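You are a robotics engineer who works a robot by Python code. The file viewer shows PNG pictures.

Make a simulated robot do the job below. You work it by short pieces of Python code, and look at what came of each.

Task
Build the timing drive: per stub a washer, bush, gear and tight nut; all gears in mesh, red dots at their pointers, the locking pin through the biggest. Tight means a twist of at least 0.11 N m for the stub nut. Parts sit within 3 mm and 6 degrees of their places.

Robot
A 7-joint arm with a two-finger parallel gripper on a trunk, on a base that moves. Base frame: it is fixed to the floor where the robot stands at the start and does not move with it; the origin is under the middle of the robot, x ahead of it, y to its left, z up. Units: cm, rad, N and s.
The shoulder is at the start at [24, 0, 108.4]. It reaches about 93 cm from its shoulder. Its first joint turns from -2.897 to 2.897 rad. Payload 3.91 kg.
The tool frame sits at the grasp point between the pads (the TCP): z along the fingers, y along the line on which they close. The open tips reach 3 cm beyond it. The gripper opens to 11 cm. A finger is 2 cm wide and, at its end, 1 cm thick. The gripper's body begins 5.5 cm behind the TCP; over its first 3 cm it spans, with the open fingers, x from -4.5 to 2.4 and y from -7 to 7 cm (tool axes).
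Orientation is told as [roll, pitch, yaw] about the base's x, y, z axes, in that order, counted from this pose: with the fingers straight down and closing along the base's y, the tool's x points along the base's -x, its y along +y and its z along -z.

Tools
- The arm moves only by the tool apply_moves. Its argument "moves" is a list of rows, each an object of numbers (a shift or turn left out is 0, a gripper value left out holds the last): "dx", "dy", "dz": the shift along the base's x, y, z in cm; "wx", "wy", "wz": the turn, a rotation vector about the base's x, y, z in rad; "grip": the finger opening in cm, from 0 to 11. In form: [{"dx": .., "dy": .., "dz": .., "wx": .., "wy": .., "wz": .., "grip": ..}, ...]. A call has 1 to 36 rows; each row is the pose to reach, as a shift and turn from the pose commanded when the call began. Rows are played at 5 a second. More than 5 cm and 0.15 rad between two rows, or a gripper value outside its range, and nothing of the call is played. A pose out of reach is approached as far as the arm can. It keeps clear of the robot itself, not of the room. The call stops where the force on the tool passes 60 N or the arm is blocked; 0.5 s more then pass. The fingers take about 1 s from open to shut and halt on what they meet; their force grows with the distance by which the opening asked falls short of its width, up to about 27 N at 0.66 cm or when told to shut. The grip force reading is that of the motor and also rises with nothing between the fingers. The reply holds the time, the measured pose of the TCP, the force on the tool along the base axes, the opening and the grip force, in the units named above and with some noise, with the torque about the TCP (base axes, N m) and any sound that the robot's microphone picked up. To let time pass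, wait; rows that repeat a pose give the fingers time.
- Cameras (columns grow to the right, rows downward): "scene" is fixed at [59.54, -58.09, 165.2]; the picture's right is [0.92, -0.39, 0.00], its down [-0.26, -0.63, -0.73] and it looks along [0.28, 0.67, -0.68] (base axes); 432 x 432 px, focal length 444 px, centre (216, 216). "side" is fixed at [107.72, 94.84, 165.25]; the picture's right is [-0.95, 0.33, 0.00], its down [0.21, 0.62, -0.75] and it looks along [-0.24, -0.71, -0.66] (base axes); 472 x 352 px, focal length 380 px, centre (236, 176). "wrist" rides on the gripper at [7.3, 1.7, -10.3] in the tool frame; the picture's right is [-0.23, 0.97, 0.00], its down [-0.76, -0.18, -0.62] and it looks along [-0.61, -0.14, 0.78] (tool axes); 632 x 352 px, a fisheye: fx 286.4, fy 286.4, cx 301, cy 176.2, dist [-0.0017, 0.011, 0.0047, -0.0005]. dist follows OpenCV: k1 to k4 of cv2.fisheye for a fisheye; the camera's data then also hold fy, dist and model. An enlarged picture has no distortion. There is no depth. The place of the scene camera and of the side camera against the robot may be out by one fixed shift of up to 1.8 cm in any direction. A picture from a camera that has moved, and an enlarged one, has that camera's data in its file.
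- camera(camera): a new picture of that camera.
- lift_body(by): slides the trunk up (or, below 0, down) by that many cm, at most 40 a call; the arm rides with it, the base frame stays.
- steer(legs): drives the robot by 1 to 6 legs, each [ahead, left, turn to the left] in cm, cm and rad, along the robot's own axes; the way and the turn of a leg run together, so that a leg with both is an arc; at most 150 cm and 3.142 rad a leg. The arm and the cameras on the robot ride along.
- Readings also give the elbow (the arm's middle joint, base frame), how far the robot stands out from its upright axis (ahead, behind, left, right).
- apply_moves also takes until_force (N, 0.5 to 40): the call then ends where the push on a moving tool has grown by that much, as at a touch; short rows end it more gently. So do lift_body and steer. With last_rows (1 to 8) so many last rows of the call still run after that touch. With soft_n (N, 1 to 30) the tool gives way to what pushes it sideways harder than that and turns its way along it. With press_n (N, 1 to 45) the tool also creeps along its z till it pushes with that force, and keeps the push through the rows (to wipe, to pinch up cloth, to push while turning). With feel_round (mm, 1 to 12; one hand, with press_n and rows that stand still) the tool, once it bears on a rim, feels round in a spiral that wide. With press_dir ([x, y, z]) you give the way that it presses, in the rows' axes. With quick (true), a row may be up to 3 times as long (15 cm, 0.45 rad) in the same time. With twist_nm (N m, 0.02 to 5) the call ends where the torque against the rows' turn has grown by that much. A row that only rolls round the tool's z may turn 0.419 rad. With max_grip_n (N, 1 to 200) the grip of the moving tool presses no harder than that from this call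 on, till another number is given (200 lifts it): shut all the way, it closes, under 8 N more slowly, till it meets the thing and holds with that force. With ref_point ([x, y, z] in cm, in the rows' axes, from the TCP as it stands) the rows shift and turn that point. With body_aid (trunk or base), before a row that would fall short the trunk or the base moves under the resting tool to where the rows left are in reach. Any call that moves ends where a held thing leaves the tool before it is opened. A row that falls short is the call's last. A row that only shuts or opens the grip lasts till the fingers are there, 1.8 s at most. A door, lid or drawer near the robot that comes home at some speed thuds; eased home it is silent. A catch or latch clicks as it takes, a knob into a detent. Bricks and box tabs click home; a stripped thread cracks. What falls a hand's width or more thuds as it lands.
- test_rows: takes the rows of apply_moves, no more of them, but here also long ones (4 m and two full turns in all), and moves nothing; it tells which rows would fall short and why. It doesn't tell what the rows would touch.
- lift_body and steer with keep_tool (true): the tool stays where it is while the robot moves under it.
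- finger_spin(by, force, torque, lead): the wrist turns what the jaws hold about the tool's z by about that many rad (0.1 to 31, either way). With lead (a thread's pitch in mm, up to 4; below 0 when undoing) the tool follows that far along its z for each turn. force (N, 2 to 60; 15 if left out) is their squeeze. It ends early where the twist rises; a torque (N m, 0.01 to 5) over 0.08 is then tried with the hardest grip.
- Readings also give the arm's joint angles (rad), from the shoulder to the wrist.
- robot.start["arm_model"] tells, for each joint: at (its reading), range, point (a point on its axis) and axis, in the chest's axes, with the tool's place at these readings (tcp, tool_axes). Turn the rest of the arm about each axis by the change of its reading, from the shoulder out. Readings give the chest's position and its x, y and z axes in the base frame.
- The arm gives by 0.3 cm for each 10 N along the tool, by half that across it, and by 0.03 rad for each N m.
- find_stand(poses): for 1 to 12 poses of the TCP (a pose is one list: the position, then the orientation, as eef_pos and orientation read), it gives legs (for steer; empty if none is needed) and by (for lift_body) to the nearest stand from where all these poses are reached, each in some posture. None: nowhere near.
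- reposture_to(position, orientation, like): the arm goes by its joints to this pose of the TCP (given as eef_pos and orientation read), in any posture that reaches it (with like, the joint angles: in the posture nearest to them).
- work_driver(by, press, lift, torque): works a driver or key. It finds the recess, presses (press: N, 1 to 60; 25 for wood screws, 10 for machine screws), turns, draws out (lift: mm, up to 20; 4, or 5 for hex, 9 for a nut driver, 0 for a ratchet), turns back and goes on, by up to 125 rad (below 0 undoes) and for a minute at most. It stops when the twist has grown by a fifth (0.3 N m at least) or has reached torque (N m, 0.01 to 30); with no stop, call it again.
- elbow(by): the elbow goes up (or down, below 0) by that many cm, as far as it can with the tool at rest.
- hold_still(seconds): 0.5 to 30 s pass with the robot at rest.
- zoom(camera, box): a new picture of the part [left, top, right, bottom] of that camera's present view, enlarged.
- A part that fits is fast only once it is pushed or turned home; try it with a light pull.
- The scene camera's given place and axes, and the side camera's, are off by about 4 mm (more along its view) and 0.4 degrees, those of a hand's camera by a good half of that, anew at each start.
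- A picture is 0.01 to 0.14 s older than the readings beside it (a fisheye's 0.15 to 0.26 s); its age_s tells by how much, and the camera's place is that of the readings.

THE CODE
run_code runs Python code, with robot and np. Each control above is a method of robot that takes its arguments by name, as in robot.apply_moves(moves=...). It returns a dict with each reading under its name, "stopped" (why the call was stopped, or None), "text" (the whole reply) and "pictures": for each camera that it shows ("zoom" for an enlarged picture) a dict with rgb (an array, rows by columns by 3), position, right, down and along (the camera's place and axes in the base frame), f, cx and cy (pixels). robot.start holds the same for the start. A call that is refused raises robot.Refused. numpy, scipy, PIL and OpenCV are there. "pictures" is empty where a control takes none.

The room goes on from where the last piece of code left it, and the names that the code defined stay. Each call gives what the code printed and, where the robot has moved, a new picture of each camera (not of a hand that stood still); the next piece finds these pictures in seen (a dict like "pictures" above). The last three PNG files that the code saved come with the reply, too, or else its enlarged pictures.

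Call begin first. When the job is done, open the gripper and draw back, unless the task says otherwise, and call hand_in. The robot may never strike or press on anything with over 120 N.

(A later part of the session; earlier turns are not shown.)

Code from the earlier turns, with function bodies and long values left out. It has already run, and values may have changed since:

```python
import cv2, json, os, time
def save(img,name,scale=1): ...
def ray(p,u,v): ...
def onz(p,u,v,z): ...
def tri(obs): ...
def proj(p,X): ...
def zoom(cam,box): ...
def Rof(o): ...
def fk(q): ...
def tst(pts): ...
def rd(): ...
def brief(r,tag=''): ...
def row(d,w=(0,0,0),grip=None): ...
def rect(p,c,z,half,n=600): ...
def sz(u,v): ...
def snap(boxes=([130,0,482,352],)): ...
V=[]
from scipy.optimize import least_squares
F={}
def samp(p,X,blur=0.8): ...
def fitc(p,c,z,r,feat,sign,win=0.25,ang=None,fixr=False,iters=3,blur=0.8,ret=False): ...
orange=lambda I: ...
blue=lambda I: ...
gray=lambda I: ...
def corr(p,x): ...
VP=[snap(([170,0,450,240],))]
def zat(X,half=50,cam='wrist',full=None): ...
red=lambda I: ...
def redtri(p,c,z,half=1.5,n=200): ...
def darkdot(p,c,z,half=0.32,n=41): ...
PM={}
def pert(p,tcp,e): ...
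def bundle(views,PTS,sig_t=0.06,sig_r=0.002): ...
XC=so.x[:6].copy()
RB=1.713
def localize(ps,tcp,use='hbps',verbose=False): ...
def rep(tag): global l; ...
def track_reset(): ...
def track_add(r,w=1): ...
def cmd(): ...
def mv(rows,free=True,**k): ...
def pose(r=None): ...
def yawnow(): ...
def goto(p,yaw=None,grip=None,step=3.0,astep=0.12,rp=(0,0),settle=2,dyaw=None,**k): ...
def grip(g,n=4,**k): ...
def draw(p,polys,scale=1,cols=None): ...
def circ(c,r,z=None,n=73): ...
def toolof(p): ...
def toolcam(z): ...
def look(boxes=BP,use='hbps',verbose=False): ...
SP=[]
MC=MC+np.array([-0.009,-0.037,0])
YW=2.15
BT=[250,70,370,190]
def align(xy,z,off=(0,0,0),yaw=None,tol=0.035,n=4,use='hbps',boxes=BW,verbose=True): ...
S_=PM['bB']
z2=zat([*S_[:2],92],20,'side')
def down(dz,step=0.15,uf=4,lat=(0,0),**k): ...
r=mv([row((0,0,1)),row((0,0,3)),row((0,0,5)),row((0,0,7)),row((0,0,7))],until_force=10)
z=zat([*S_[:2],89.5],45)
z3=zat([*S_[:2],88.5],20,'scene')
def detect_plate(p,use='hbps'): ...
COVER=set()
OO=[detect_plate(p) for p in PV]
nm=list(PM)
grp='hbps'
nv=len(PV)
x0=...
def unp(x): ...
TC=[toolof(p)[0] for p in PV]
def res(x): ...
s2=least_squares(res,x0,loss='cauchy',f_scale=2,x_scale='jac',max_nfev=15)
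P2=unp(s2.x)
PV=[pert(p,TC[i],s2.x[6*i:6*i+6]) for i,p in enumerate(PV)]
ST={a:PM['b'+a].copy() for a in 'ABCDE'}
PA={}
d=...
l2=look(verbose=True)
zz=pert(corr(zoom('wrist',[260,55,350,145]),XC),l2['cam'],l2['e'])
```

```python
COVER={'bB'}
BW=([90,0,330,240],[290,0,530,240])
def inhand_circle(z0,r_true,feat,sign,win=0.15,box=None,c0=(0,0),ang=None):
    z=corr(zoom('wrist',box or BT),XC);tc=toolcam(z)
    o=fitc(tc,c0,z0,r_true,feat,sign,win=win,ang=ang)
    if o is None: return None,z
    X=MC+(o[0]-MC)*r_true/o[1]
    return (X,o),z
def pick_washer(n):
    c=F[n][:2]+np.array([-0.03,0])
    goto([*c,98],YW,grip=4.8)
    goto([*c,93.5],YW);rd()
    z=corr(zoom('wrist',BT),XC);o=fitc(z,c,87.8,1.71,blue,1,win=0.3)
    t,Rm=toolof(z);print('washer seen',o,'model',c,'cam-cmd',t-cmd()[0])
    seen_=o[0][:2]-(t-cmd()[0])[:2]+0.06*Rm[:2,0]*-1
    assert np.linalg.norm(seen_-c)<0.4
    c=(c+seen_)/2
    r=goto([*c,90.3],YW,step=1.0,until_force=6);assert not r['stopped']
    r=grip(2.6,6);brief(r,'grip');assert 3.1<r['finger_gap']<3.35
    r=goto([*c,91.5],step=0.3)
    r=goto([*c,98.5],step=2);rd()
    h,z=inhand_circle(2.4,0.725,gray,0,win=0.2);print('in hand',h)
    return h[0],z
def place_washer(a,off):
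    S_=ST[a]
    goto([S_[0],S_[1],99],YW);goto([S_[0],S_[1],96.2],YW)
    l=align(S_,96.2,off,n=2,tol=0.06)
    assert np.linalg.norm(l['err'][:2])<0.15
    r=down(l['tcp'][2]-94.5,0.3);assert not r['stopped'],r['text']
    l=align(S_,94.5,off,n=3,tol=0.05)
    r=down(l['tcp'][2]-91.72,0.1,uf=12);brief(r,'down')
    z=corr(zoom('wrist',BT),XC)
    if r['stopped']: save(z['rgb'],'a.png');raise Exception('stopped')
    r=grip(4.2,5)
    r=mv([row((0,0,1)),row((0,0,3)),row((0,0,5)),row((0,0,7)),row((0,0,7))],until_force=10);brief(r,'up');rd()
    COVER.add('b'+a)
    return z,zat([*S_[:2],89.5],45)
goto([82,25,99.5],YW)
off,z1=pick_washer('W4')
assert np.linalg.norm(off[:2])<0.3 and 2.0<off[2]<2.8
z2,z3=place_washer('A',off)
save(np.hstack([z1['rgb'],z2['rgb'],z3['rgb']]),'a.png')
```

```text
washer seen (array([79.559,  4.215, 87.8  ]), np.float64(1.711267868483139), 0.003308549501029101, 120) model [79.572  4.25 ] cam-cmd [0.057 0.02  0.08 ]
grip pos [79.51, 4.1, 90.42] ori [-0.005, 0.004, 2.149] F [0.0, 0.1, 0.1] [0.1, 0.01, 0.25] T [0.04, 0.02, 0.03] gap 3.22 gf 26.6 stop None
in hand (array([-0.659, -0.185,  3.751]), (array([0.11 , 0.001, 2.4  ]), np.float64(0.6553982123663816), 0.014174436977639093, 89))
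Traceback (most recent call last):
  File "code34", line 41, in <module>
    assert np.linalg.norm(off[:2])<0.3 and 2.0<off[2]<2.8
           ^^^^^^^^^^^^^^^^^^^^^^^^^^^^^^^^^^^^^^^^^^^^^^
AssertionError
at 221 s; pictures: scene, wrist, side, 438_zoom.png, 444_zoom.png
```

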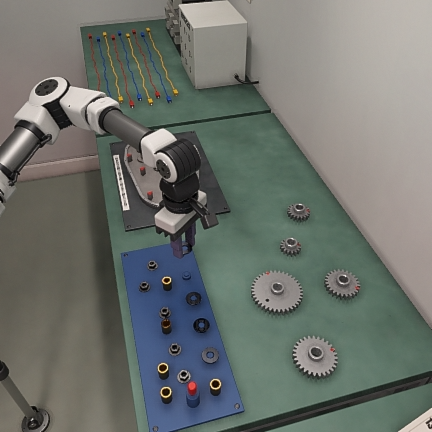

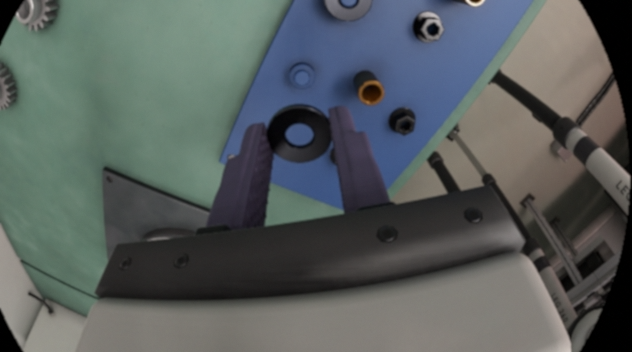

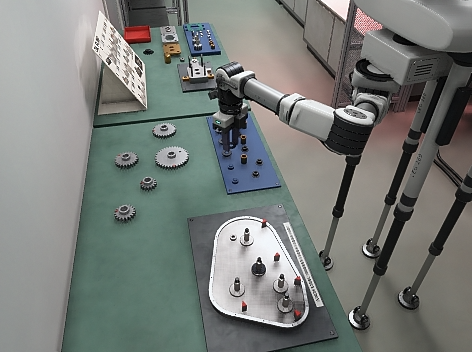

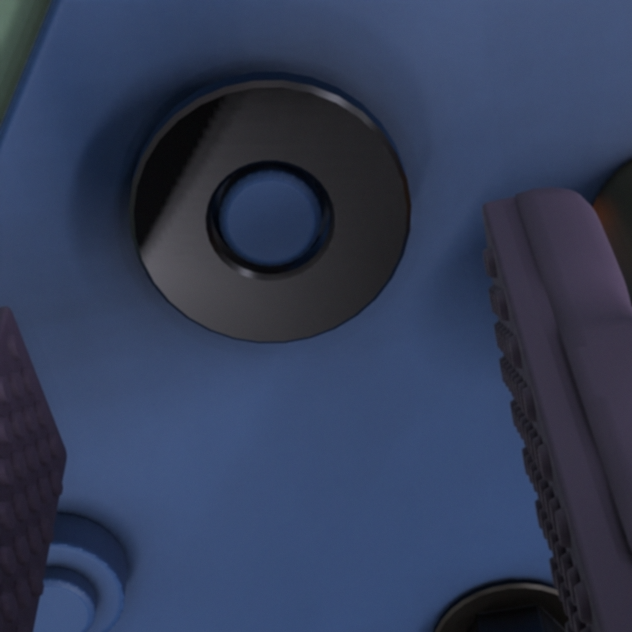

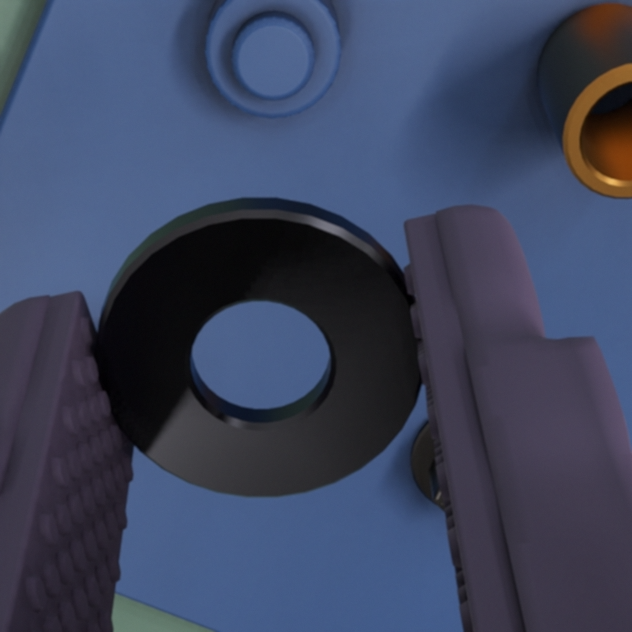

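```python
def washer_off():
    z=corr(zoom('wrist',BT),XC);tc=toolcam(z)
    o=fitc(tc,(0,0),2.4,0.725,gray,-1,win=0.25,ang=(-1.1,1.5),fixr=True);print('in hand',o)
    assert o[3]>70 and np.linalg.norm(o[0][:2])<0.3
    return o[0],z
def pick_washer(n):
    c=F[n][:2]+np.array([-0.03,0])
    goto([*c,98],YW,grip=4.8)
    goto([*c,93.5],YW);rd()
    z=corr(zoom('wrist',BT),XC);o=fitc(z,c,87.8,1.71,blue,1,win=0.3)
    t,Rm=toolof(z);print('washer seen',o,'model',c,'cam-cmd',t-cmd()[0])
    seen_=o[0][:2]-(t-cmd()[0])[:2]
    assert np.linalg.norm(seen_-c)<0.4
    c=(c+seen_)/2
    r=goto([*c,90.3],YW,step=1.0,until_force=6);assert not r['stopped']
    r=grip(2.6,6);brief(r,'grip');assert 3.1<r['finger_gap']<3.35
    r=goto([*c,91.5],step=0.3)
    r=goto([*c,98.5],step=2);rd()
    return washer_off()
off,z1=washer_off()
z2,z3=place_washer('A',off)
save(np.hstack([z1['rgb'],z2['rgb'],z3['rgb']]),'a.png')
```

```text
in hand (array([ 0.025, -0.023,  2.4  ]), 0.725, 0.0004310122732964494, 100)
  err [-0.174  0.08  -0.009] 8 [0.006 0.005 0.009] tilt [5.161 0.7  ]
  err [ 0.008 -0.009 -0.004] 6 [0.006 0.006 0.01 ] tilt [ 5.091 -1.466]
  err [ 0.    -0.039  0.041] 4 [0.006 0.005 0.013] tilt [4.922 0.55 ]
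down pos [85.44, 35.3, 91.72] ori [-0.004, 0.0, 2.151] F [-0.6, -0.4, -0.4] [0.47, 0.26, -0.14] T [0.02, -0.01, 0.0] gap 3.21 gf 26.0 stop None
up pos [85.45, 35.15, 98.81] ori [-0.004, 0.0, 2.151] F [-0.6, 0.0, 0.0]  T [-0.01, -0.02, -0.01] gap 4.2 gf 0.1 stop None
at 240 s; pictures: scene, wrist, side, a.png
```

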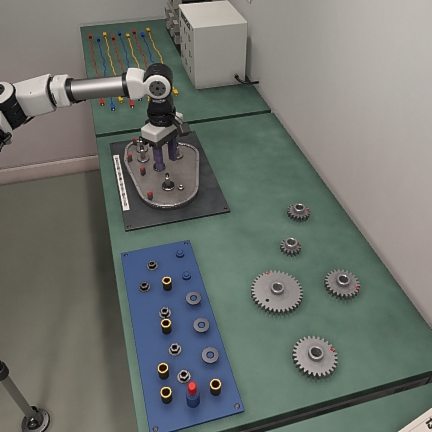

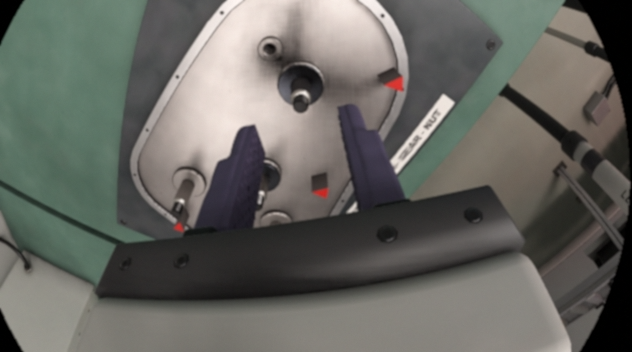

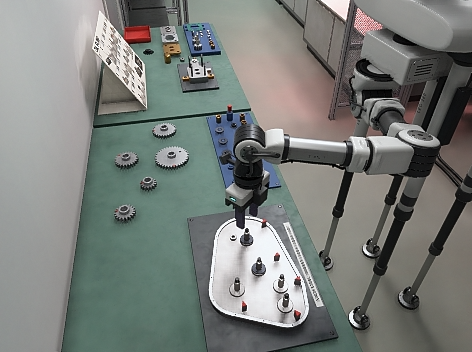

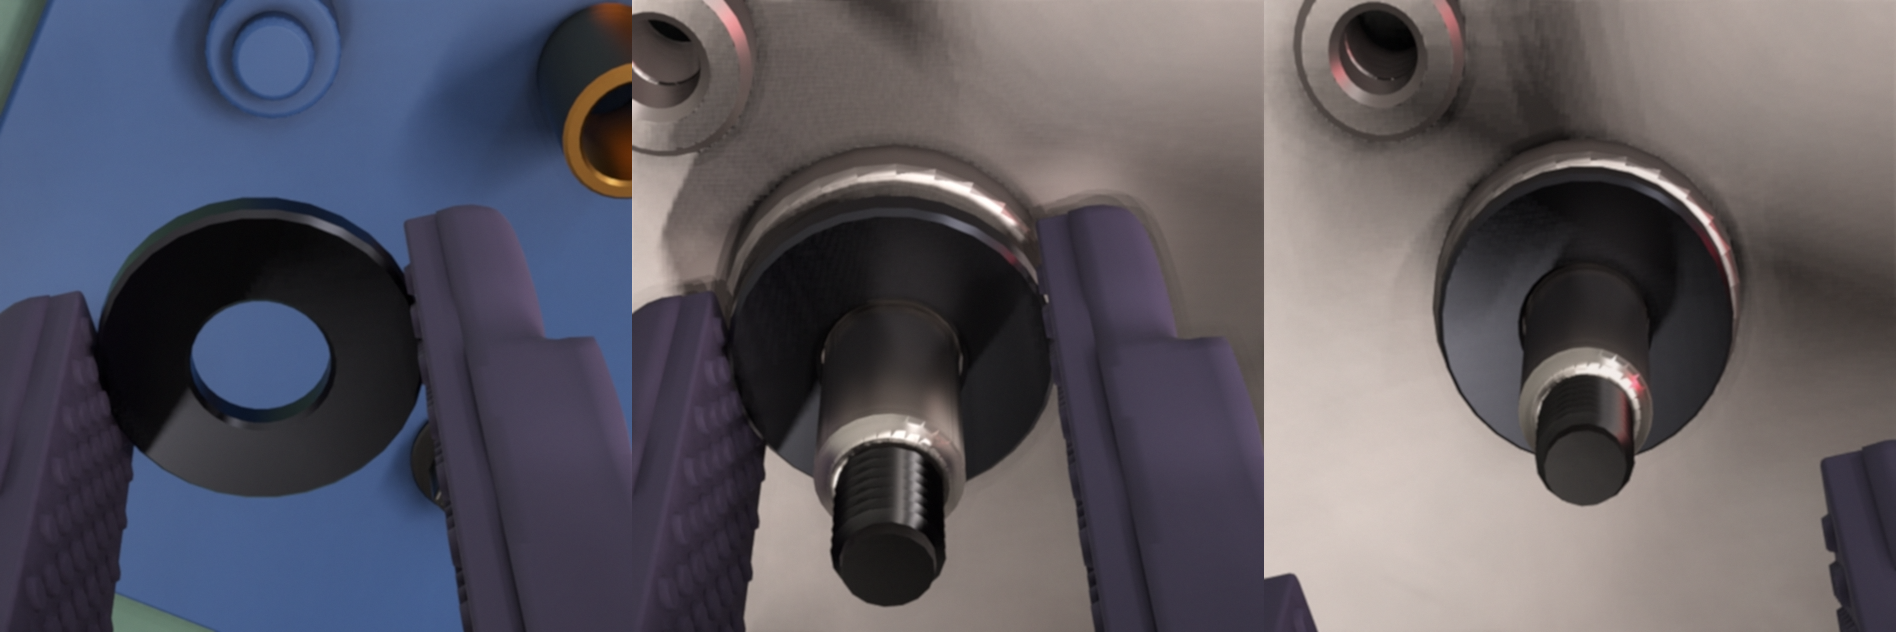

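```python
ims=[]
for n,a in (('W3','E'),('W2','C')):
    goto([82,25,99.5],YW)
    off,z1=pick_washer(n)
    z2,z3=place_washer(a,off)
    ims.append(np.hstack([z1['rgb'],z2['rgb'],z3['rgb']]))
save(np.vstack(ims),'a.png',0.7)
```

```text
washer seen (array([78.581, -2.93 , 87.8  ]), np.float64(1.6885319081270747), 0.0035966664513532587, 120) model [78.688 -2.763] cam-cmd [-0.029  0.007 -0.184]
grip pos [78.74, -2.82, 90.24] ori [-0.001, 0.004, 2.152] F [0.3, 0.2, 0.4] [0.02, -0.05, 0.04] T [0.01, 0.01, 0.03] gap 3.21 gf 26.0 stop None
in hand (array([-0.131, -0.034,  2.4  ]), 0.725, 0.0028003554660395724, 100)
  err [ 0.033 -0.121 -0.009] 3 [0.008 0.01  0.021] tilt [ 3.184 -2.011]
  err [-0.021  0.004 -0.018] 3 [0.008 0.01  0.02 ] tilt [ 3.088 -3.913]
  err [-0.129  0.048  0.06 ] 4 [0.007 0.01  0.018] tilt [ 3.909 -2.821]
  err [ 0.012 -0.125  0.055] 4 [0.007 0.01  0.019] tilt [ 2.164 -2.299]
  err [ 0.046 -0.032  0.059] 4 [0.007 0.01  0.019] tilt [ 2.193 -4.354]
down pos [83.74, 55.31, 91.75] ori [-0.003, 0.003, 2.151] F [1.7, 2.4, 0.7] [1.91, 2.17, 0.83] T [0.04, -0.1, 0.01] gap 3.2 gf 26.4 stop None
up pos [83.68, 55.24, 98.8] ori [-0.003, 0.003, 2.149] F [0.1, -0.2, -0.4]  T [0.02, 0.04, 0.02] gap 4.23 gf 0.1 stop None
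washer seen (array([77.966, -9.745, 87.8  ]), np.float64(1.6931403459050824), 0.0034420773521093295, 120) model [77.798 -9.776] cam-cmd [ 0.292 -0.047 -0.098]
grip pos [77.68, -9.84, 90.32] ori [0.0, -0.005, 2.151] F [-0.5, 0.2, -0.5] [-0.09, -0.12, -0.09] T [-0.02, -0.03, -0.01] gap 3.21 gf 26.8 stop None
in hand (array([-0.019, -0.014,  2.4  ]), 0.725, 0.0005870320812736418, 100)
  err [ 0.125  0.006 -0.132] 3 [0.007 0.007 0.014] tilt [-1.834 -1.362]
  err [-0.008  0.054 -0.006] 3 [0.007 0.007 0.014] tilt [-1.271 -2.148]
  err [-0.177 -0.06   0.237] 3 [0.006 0.006 0.013] tilt [-1.014 -0.862]
  err [-0.045 -0.012  0.031] 3 [0.006 0.007 0.013] tilt [-2.395 -1.469]
down pos [92.69, 48.16, 91.83] ori [0.0, 0.0, 2.151] F [0.1, -0.2, -0.7] [-0.06, -0.03, 0.09] T [-0.01, 0.0, -0.01] gap 3.2 gf 26.2 stop None
up pos [92.48, 48.17, 98.71] ori [0.0, 0.0, 2.151] F [0.1, 0.2, 0.3]  T [0.02, -0.05, 0.0] gap 4.21 gf 0.1 stop None
at 311 s; pictures: scene, wrist, side, a.png
```

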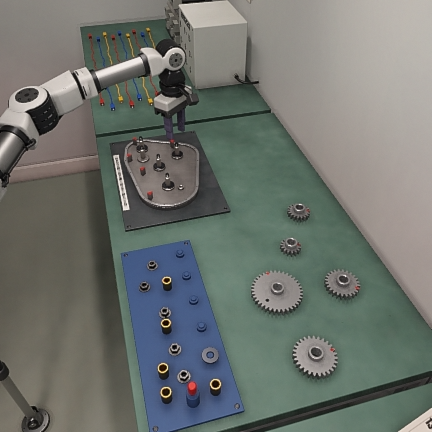

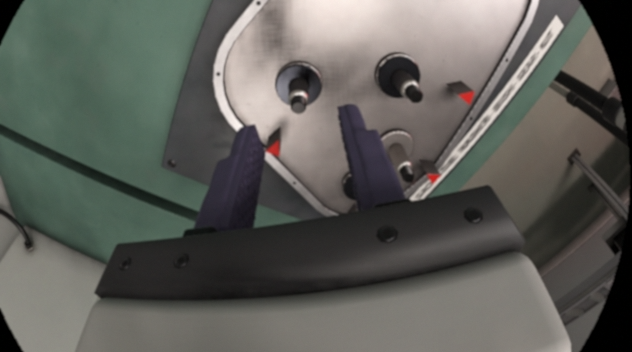

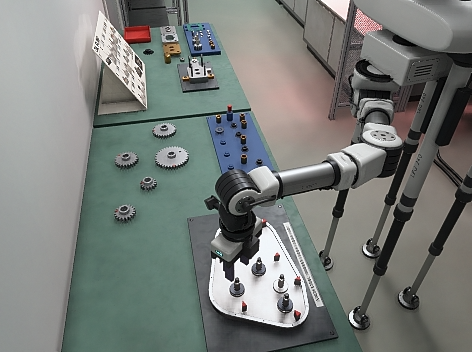

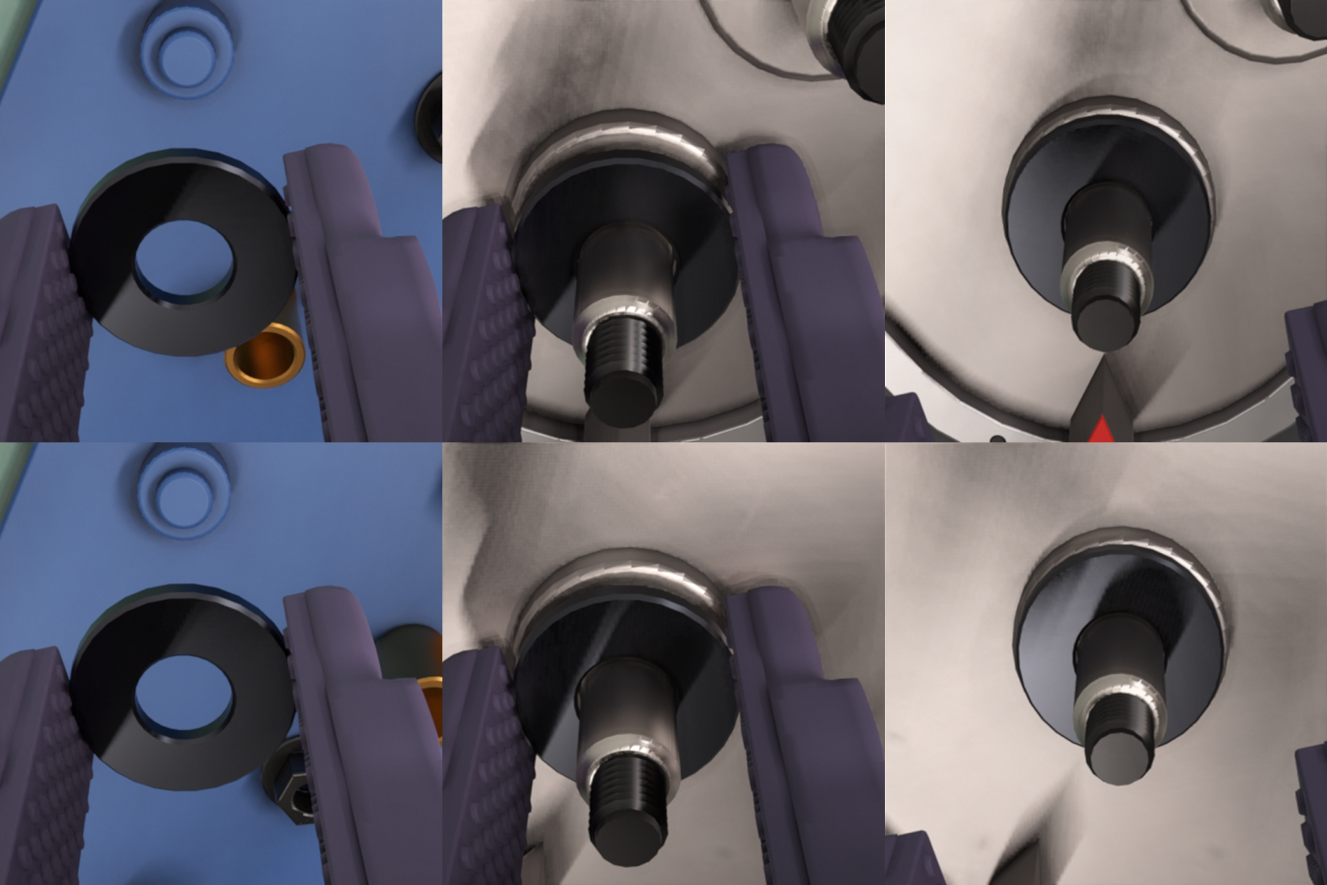

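```python
def look(boxes=None,use='hbps',verbose=False,nmax=7):
    r=rd()
    full=corr(robot.camera(camera='wrist')['pictures']['wrist'],XC);tcp,Rm=toolof(full)
    cand=[]
    for n,X in PM.items():
        if n[0] not in use or n in COVER or n[0]=='b': continue
        d=X-full['position'];D=np.linalg.norm(d)
        if d@full['along']/D<0.55: continue
        u,v=proj(full,X)
        if not(12<v<232-(u-100)*0.125-8 and 60<u<560): continue
        cand.append((D+(4 if n[0]=='p' else 0),n,u,v))
    cand.sort();ps=[];Os=[]
    for D,n,u,v in cand:
        if len(ps)>=nmax: break
        if any(n in O for O in Os): continue
        h=45;l_=int(np.clip(u-h,0,632-2*h));t_=int(np.clip(v-h,0,352-2*h))
        p=corr(zoom('wrist',[l_,t_,l_+2*h,t_+2*h]),XC)
        O={k:x for k,x in detect_plate(p,use).items() if not any(k in o for o in Os)}
        if O: ps.append(p);Os.append(O)
    def res(e):
        out=[]
        for p,O in zip(ps,Os):
            q=pert(p,tcp,e);ns=list(O);X=np.array([PM[n] for n in ns])
            d=np.linalg.norm(X-p['position'],axis=1)
            er=(proj(q,X)-np.array([O[n] for n in ns]))*(d/p['f'])[:,None]
            w=np.array([1/(0.008 if n[0]=='h' else 0.025 if n[0]=='p' else 0.012) for n in ns])
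            out.append((er*w[:,None]).ravel())
        return np.concatenate(out+[e/([0.08]*3+[0.0006,0.0006,0.001])])
    s=least_squares(res,np.zeros(6),loss='cauchy',f_scale=2.5,x_scale=[.05]*3+[.001]*3)
    e=s.x;ns=[n for O in Os for n in O];sd=np.sqrt(np.diag(np.linalg.inv(s.jac.T@s.jac)))[:3]
    if verbose: print('loc',ns,'e',e[:3],'sd',sd,'rms',round(float(np.sqrt(np.mean(s.fun[:-6]**2))),2) if ns else None)
    fl=pert(full,tcp,e);t2,R2=toolof(fl)
    return dict(e=e,tcp=t2,R=R2,cam=tcp,rd=np.array(r['eef_pos']),ori=np.array(r['orientation']),ps=[pert(p,tcp,e) for p in ps],ns=ns,sd=sd,full=fl)
def lz(l,box): return pert(corr(zoom('wrist',box),XC),l['cam'],l['e'])
def lzat(l,X,half=50):
    u,v=proj(l['full'],X);a=int(np.clip(u-half,0,632-2*half));b=int(np.clip(v-half,0,352-2*half))
    return lz(l,[a,b,a+2*half,b+2*half])
t0=time.time();l=look(verbose=True);print(time.time()-t0)
goto([82,25,99.5],YW)
off,z1=pick_washer('W1')
z2,z3=place_washer('D',off)
save(np.hstack([z1['rgb'],z2['rgb'],z3['rgb']]),'a.png',0.7)
```

```text
loc ['h10', 'pC', 'h12', 'h3', 'pB', 'h2', 'pD'] e [ 0.151  0.152 -0.012] sd [0.009 0.009 0.009] rms 0.64
23.694387435913086
washer seen (array([ 76.89 , -16.516,  87.8  ]), np.float64(1.7091053787233554), 0.0034642557290931464, 120) model [ 76.915 -16.78 ] cam-cmd [-0.089  0.008  0.05 ]
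grip pos [76.97, -16.63, 90.34] ori [0.0, -0.002, 2.151] F [0.6, 1.1, -0.2] [0.22, -0.02, 0.27] T [-0.01, -0.01, 0.02] gap 3.21 gf 26.4 stop None
in hand (array([-0.029, -0.013,  2.4  ]), 0.725, 0.0007854714585278644, 100)
  err [-0.027 -0.01   0.141] 8 [0.007 0.006 0.007] tilt [0.425 0.332]
  err [-0.018  0.011  0.009] 8 [0.007 0.005 0.007] tilt [-0.392  0.368]
down pos [82.87, 50.58, 91.77] ori [0.0, -0.002, 2.151] F [-0.1, 0.4, -0.1] [0.23, 0.38, -0.53] T [-0.02, -0.03, 0.01] gap 3.2 gf 25.7 stop None
up pos [82.6, 50.69, 98.93] ori [0.0, -0.002, 2.151] F [0.3, -0.6, -0.8]  T [0.02, 0.04, 0.0] gap 4.22 gf 0.0 stop None
at 346 s; pictures: scene, wrist, side, a.png
```

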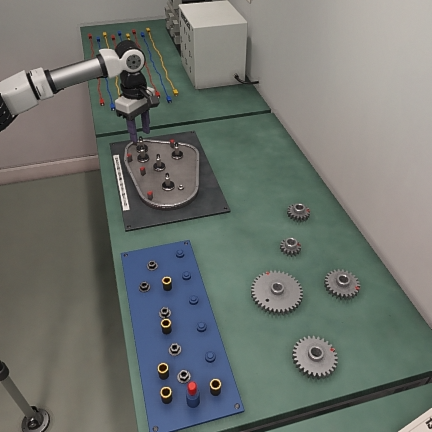

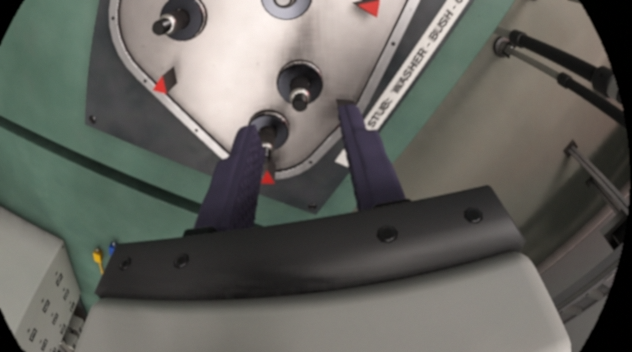

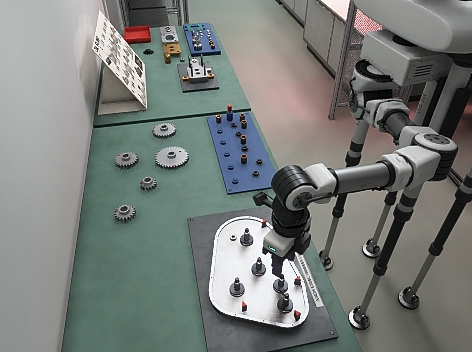

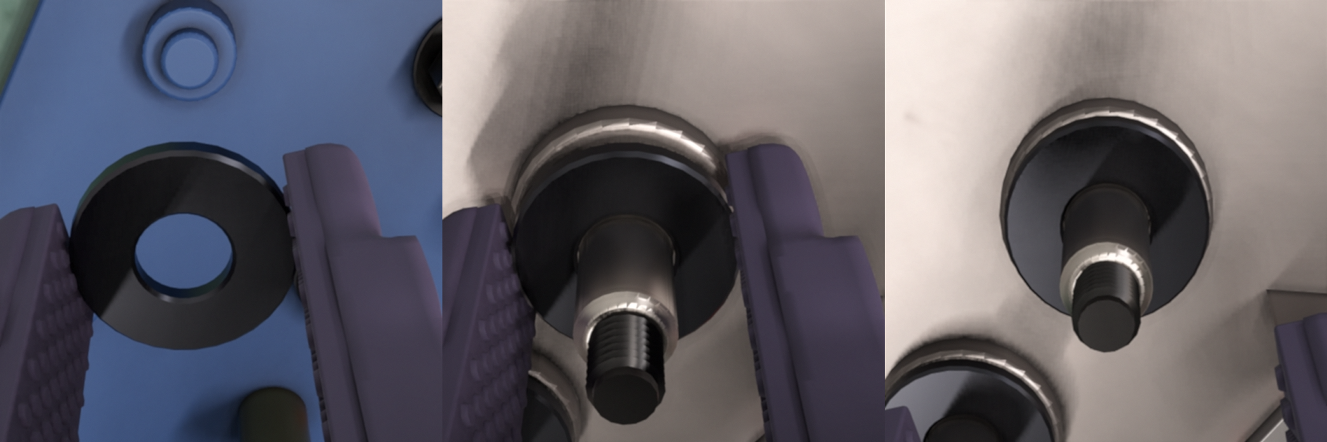

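```python
goto([82,25,100],YW,grip=11)
TV=[]
for p,yaw in [((72,7,99),2.15),((72,7,99),3.3),((71,-20,100),3.3),((71,-20,100),2.15),((71,-22,100),1.2)]:
    goto(p,yaw);rd();z=corr(zoom('wrist',[200,0,410,210]),XC);t,Rm=toolof(z)
    z['position']=z['position']-0.6*(t-cmd()[0]);TV.append(z)
save(np.vstack([np.hstack([v['rgb'] for v in TV[:3]]),np.hstack([v['rgb'] for v in TV[3:]+TV[:1]])]),'a.png')
```

```text
at 363 s; pictures: scene, wrist, side, a.png
```

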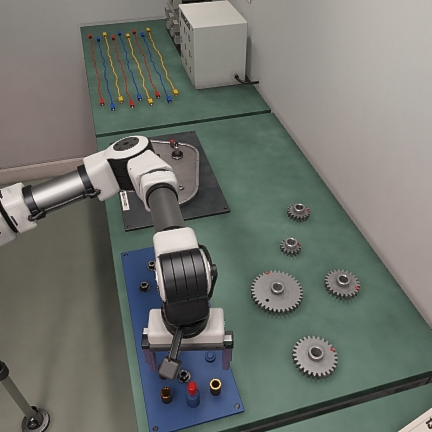

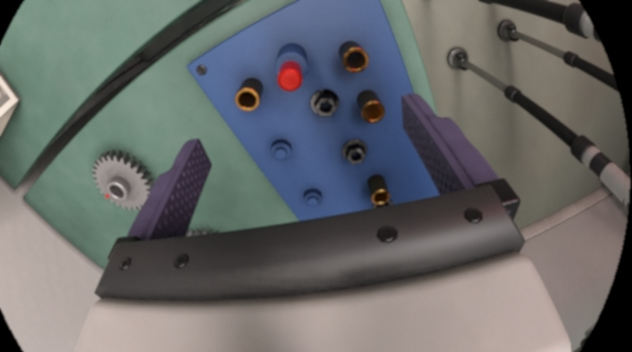

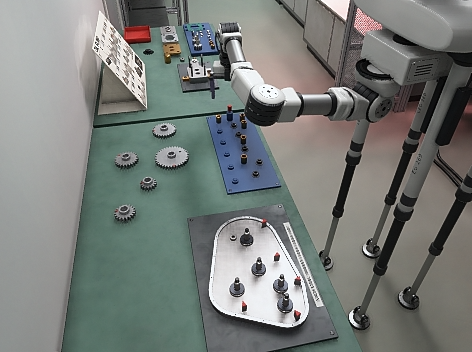

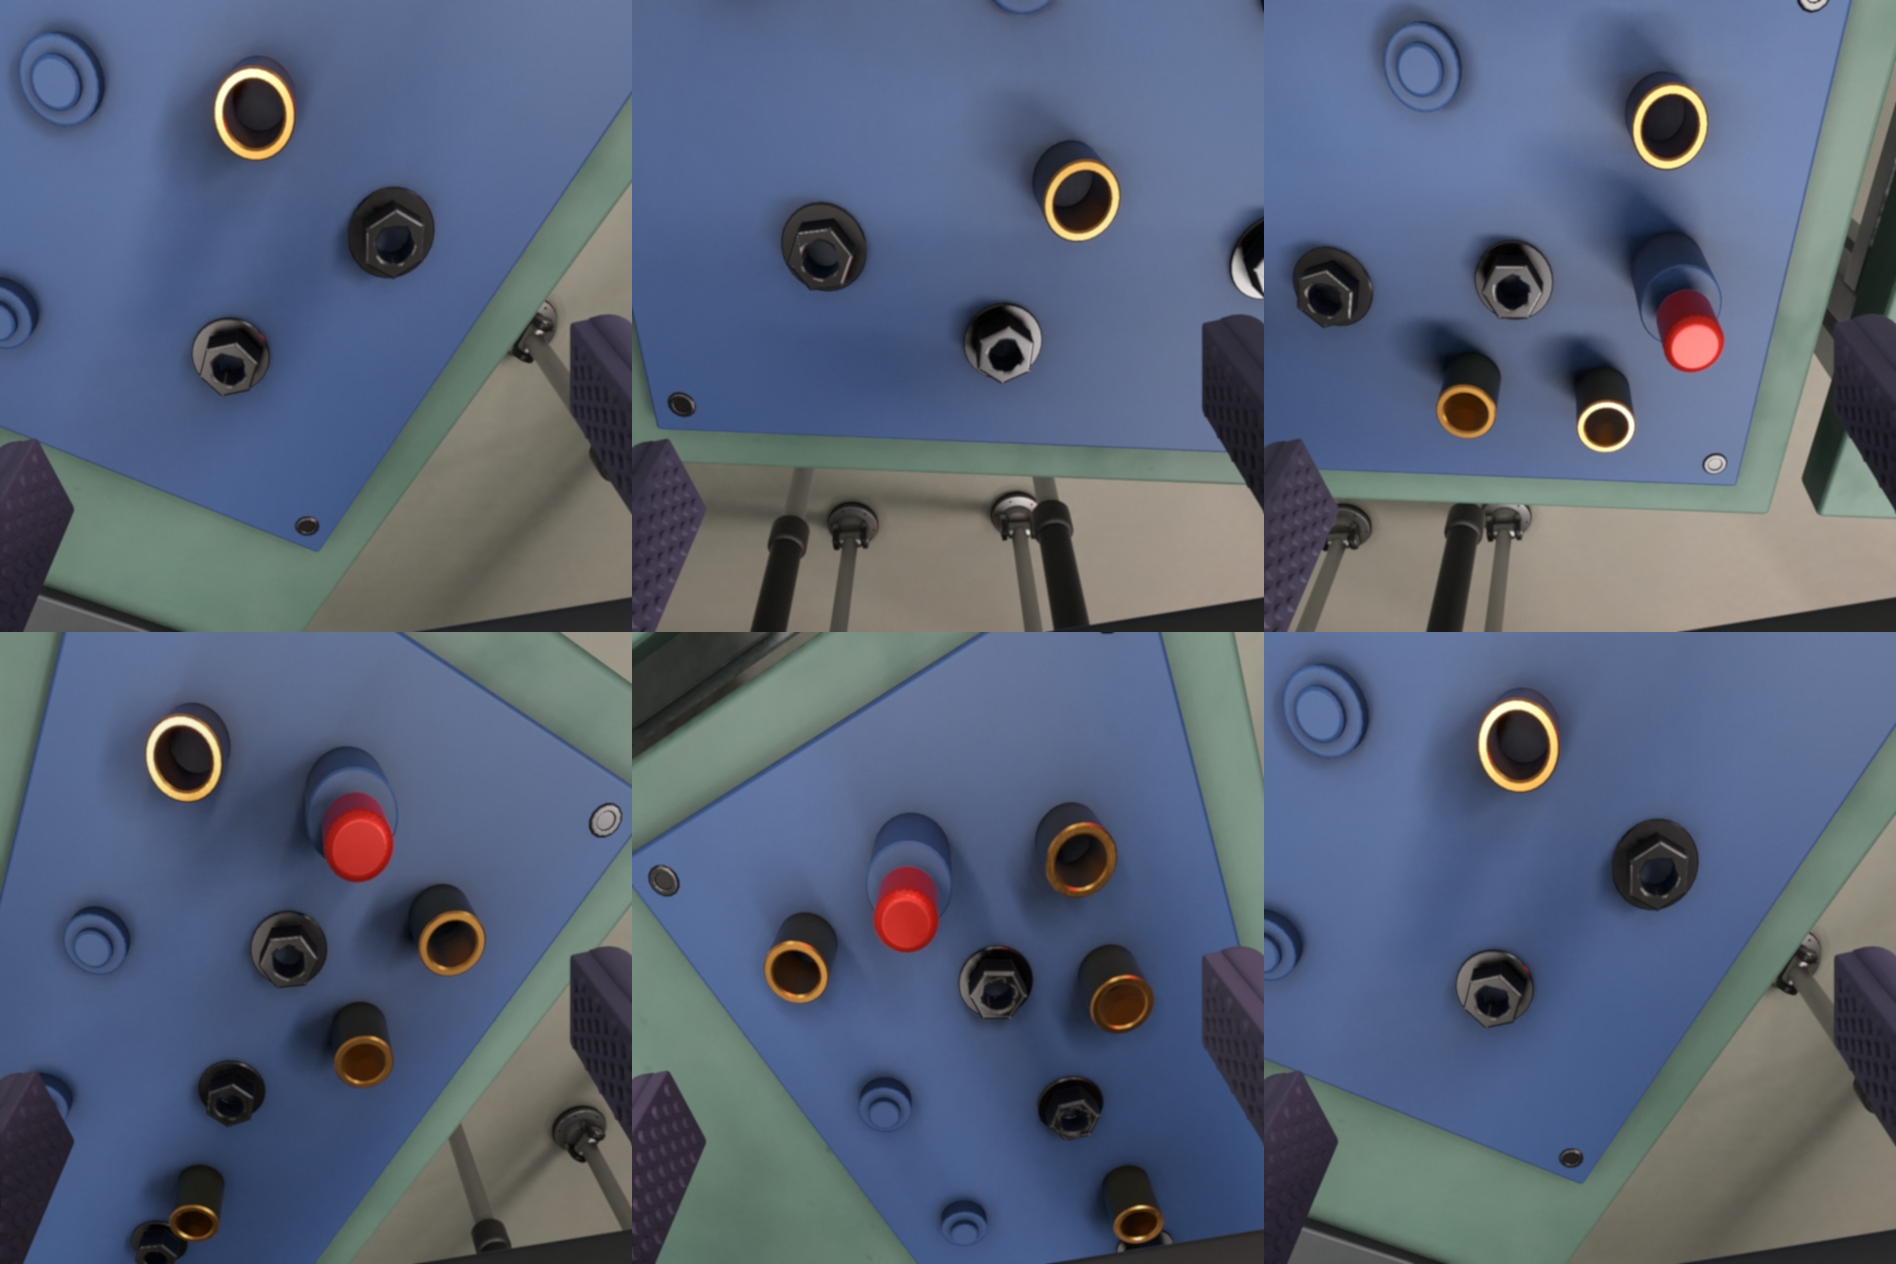

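```python
tv={'B5':[(0,255,113),(1,449,199)],'N4':[(0,394,242),(1,372,352)],'N5':[(0,227,369),(1,187,258)],
'B3':[(2,405,125),(3,184,125),(4,164,339)],'B1':[(2,342,426),(3,451,310),(4,449,227)],'B2':[(2,202,411),(3,363,428),(4,490,370)],
'N1':[(2,249,290),(3,288,327),(4,367,362)],'N2':[(2,61,297),(3,230,470),(4,442,485)],'pin':[(2,430,343),(3,358,214),(4,274,289)],
'scr':[(2,451,463),(3,605,187)],'scr2':[(0,307,526),(1,50,404)]}
T2={}
for n,o in tv.items():
    T2[n],e=tri([(TV[i],u,v) for i,u,v in o]);print(n,T2[n],e)
for n in ['B1','B2','B3','B5']:
    rs=[fitc(TV[i],T2[n],89.27,1.0,orange,-1) for i,u,v in tv[n]]
    print(n,[(o[0][:2],round(o[1],3)) for o in rs if o])
    if n in('B1','B3'): F[n]=np.mean([o[0] for o in rs if o],0)
for n in ['N1','N2','N4','N5','pin']: F[n]=T2[n]
F['N3'],e=tri([(corr(V[1]['z'][0],XC),228*1.58,237*1.58),(corr(V[3]['z'][0],XC),69*1.58,220*1.58),(corr(V[6]['z'][0],XC),338*1.58,37*1.58)]);print(F['N3'],e)
save(np.hstack([draw(TV[2],[circ(F['B2'],1.0,89.27),circ(F['B2'],1.0,86.5),circ(F['B1'],1.0,89.27),circ(F['B1'],1.0,86.7),circ(F['N1'],1.2,86.8),circ(F['N1'],0.85,F['N1'][2])],1.5)]),'a.png')
```

```text
B5 [74.593  2.86  89.194] [0.021, 0.021]
N4 [69.785  4.812 87.601] [0.024, 0.024]
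N5 [73.257 10.177 87.922] [0.031, 0.031]
B3 [ 75.279 -23.134  89.161] [0.024, 0.009, 0.032]
B1 [ 66.48  -21.122  89.193] [0.025, 0.019, 0.02]
B2 [ 67.385 -16.466  89.158] [0.018, 0.022, 0.027]
N1 [ 70.763 -18.353  87.705] [0.027, 0.011, 0.036]
N2 [ 70.985 -12.302  87.623] [0.007, 0.014, 0.02]
pin [ 70.761 -23.425  92.698] [0.002, 0.015, 0.015]
scr [ 62.966 -25.415  86.58 ] [0.009, 0.009]
scr2 [68.33  16.06  86.803] [0.001, 0.001]
B1 [(array([ 66.496, -21.105]), np.float64(1.005)), (array([ 66.487, -21.099]), np.float64(0.993)), (array([ 66.521, -21.139]), np.float64(0.999))]
B2 [(array([ 67.4  , -16.462]), np.float64(0.988)), (array([ 67.394, -16.447]), np.float64(1.001)), (array([ 67.431, -16.499]), np.float64(1.002))]
B3 [(array([ 75.235, -23.115]), np.float64(0.979)), (array([ 75.273, -23.112]), np.float64(0.992)), (array([ 75.291, -23.16 ]), np.float64(0.987))]
B5 [(array([74.63 ,  2.857]), np.float64(0.992)), (array([74.531,  2.871]), np.float64(0.975))]
[71.841 -3.332 87.09 ] [0.076, 0.032, 0.088]
at 363 s; pictures: a.png
```

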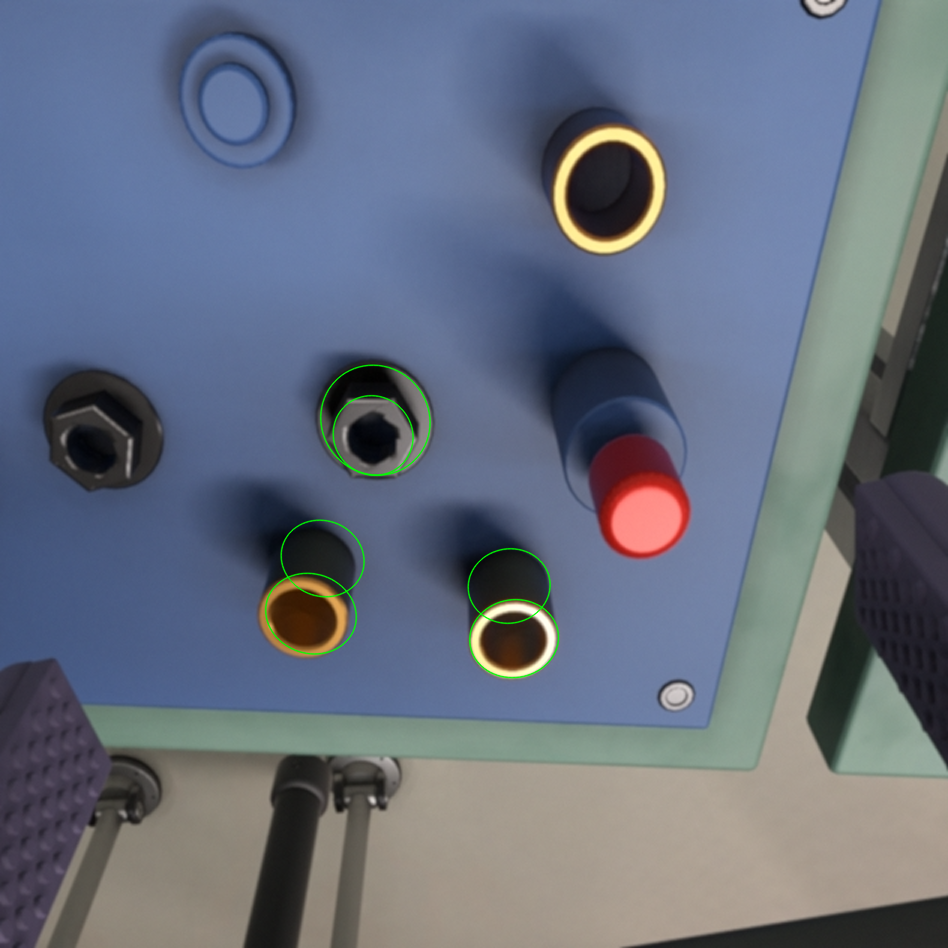

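```python
def pick_bush(n,yaw=YW):
    c=F[n][:2].copy()
    goto([*c,99],yaw,grip=3.6)
    goto([*c,94.3],yaw);rd()
    z=corr(zoom('wrist',BT),XC);o=fitc(z,c,89.25,1.0,orange,-1,win=0.4)
    t,Rm=toolof(z);dc=t-cmd()[0]
    X=z['position']+(o[0]-z['position'])*0.995/o[1]
    print('bush seen',o,'by size',X,'model',c,'cam-cmd',dc)
    s=0.5*(o[0][:2]+X[:2])-0.7*dc[:2]
    assert np.linalg.norm(s-c)<0.45
    c=0.3*c+0.7*s
    r=goto([*c,90.9],yaw,step=1.0,until_force=6);assert not r['stopped']
    r=grip(1.1,6);brief(r,'grip');assert 1.7<r['finger_gap']<2.05
    r=goto([*c,92],step=0.4)
    r=goto([*c,99.5],step=2);rd()
    return bush_off()
def bush_off():
    z=corr(zoom('wrist',[255,90,345,180]),XC);tc=toolcam(z)
    o=fitc(tc,(0,0),1.65,1.0,orange,-1,win=0.3);X=MC+(o[0]-MC)*0.995/o[1];print('in hand',o,X)
    z=dict(z);z['rgb']=draw(tc,[circ(o[0],o[1]),circ(o[0]+[0,0,2.6],o[1])])
    return o[0],X,z
o,X,z1=pick_bush('B1')
save(z1['rgb'],'a.png',1.3)
```

```text
bush seen (array([ 66.631, -21.041,  89.25 ]), np.float64(1.0090805099777937), 0.00392482617288481, 120) by size [ 66.666 -21.142  89.464] model [ 66.501 -21.114] cam-cmd [ 0.123 -0.027 -0.016]
grip pos [66.58, -21.22, 90.9] ori [-0.001, 0.001, 2.149] F [-0.1, -0.5, 0.1] [0.0, -0.06, 0.16] T [0.01, -0.01, 0.0] gap 1.89 gf 20.9 stop None
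in hand (array([-0.053, -0.027,  1.65 ]), np.float64(1.0087229629587715), 0.003992675787164446, 89) [ 0.048 -0.003  1.487]
at 373 s; pictures: scene, wrist, side, a.png
```

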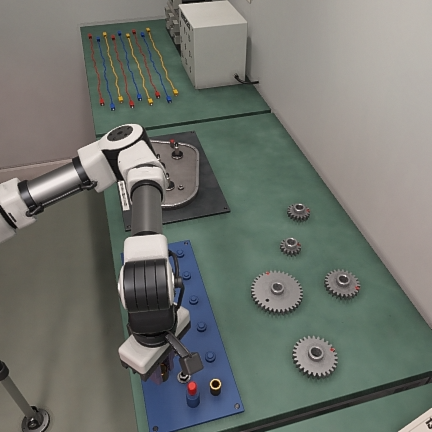

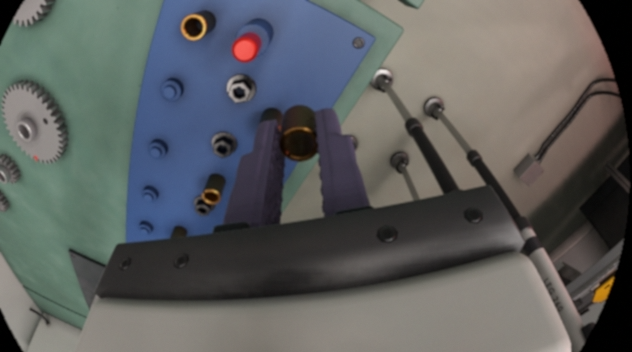

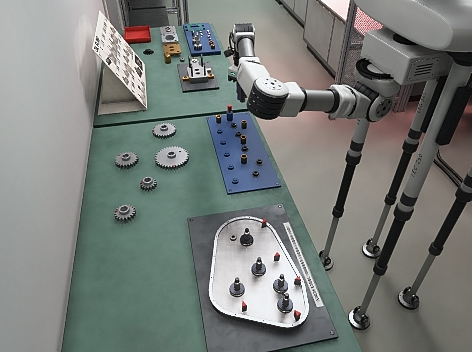

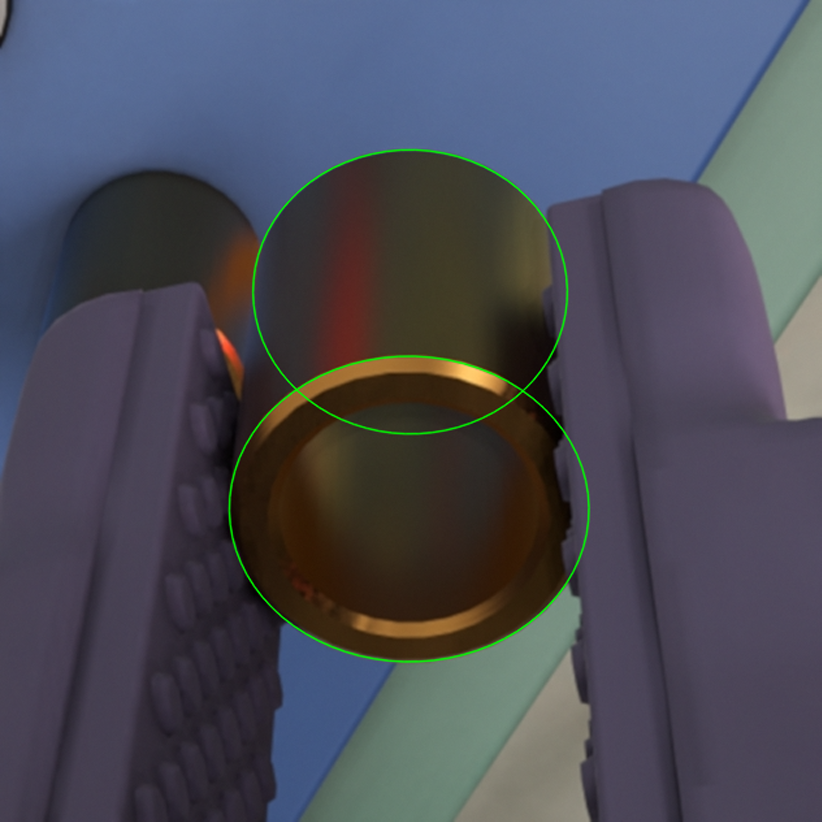

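```python
def bush_off():
    z=corr(zoom('wrist',[255,90,345,180]),XC);tc=toolcam(z)
    o=fitc(tc,(0,0),1.6,1.0,orange,-1,win=0.3);X=MC+(o[0]-MC)*1.0/o[1];print('in hand',o,X)
    z=dict(z);z['rgb']=draw(tc,[circ(o[0],o[1]),circ(o[0]+[0,0,2.6],o[1])])
    X=0.5*(X+o[0]);assert np.linalg.norm(X[:2])<0.3
    return X+[0,0,2.7],z
def place_bush(a,off):
    S_=ST[a]
    goto([S_[0],S_[1],100],YW);goto([S_[0],S_[1],97.6],YW)
    l=align(S_,97.6,off,n=2,tol=0.07)
    assert np.linalg.norm(l['err'][:2])<0.15
    r=down(l['tcp'][2]-96.2,0.2,uf=5);assert not r['stopped'],r['text']
    l=align(S_,96.2,off,n=3,tol=0.05)
    r=down(l['tcp'][2]-92.7,0.1,uf=12);brief(r,'down')
    r=rd();print('rest',r['eef_pos'],r['mean force'])
    return r
off,z1=bush_off()
goto([78,10,100],YW)
r=place_bush('B',off)
l=look(verbose=True);print(l['tcp'])
z=lz(l,BT);z3=zat([*ST['B'][:2],88.5],20,'scene')
save(np.hstack([z['rgb'],cv2.resize(z3['rgb'],(632,632))]),'a.png')
```

```text
in hand (array([-0.022, -0.019,  1.6  ]), np.float64(1.0047768741663154), 0.0048632909439881855, 88) [ 0.013 -0.01   1.543]
  err [0.084 0.026 0.037] 8 [0.008 0.006 0.006] tilt [ 2.859 -1.781]
  err [-0.019  0.068  0.033] 8 [0.008 0.006 0.006] tilt [ 2.221 -1.795]
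  err [-0.147  0.053  0.044] 7 [0.008 0.006 0.006] tilt [ 1.172 -1.74 ]
  err [-0.04   0.01   0.062] 8 [0.008 0.005 0.005] tilt [ 2.907 -3.214]
down pos [85.77, 44.77, 93.27] ori [-0.006, 0.002, 2.146] F [2.2, -0.6, 7.5] [2.05, 0.05, 8.38] T [0.0, -0.05, -0.04] gap 1.89 gf 20.7 stop None
rest [85.77, 44.77, 93.27] [1.87, -0.69, 7.64]
loc ['h9', 'h3', 'h2', 'pB', 'h10', 'h11', 'pC'] e [-0.074  0.016 -0.1  ] sd [0.007 0.004 0.005] rms 0.49
[85.818 44.658 93.127]
at 393 s; pictures: scene, wrist, side, a.png
```

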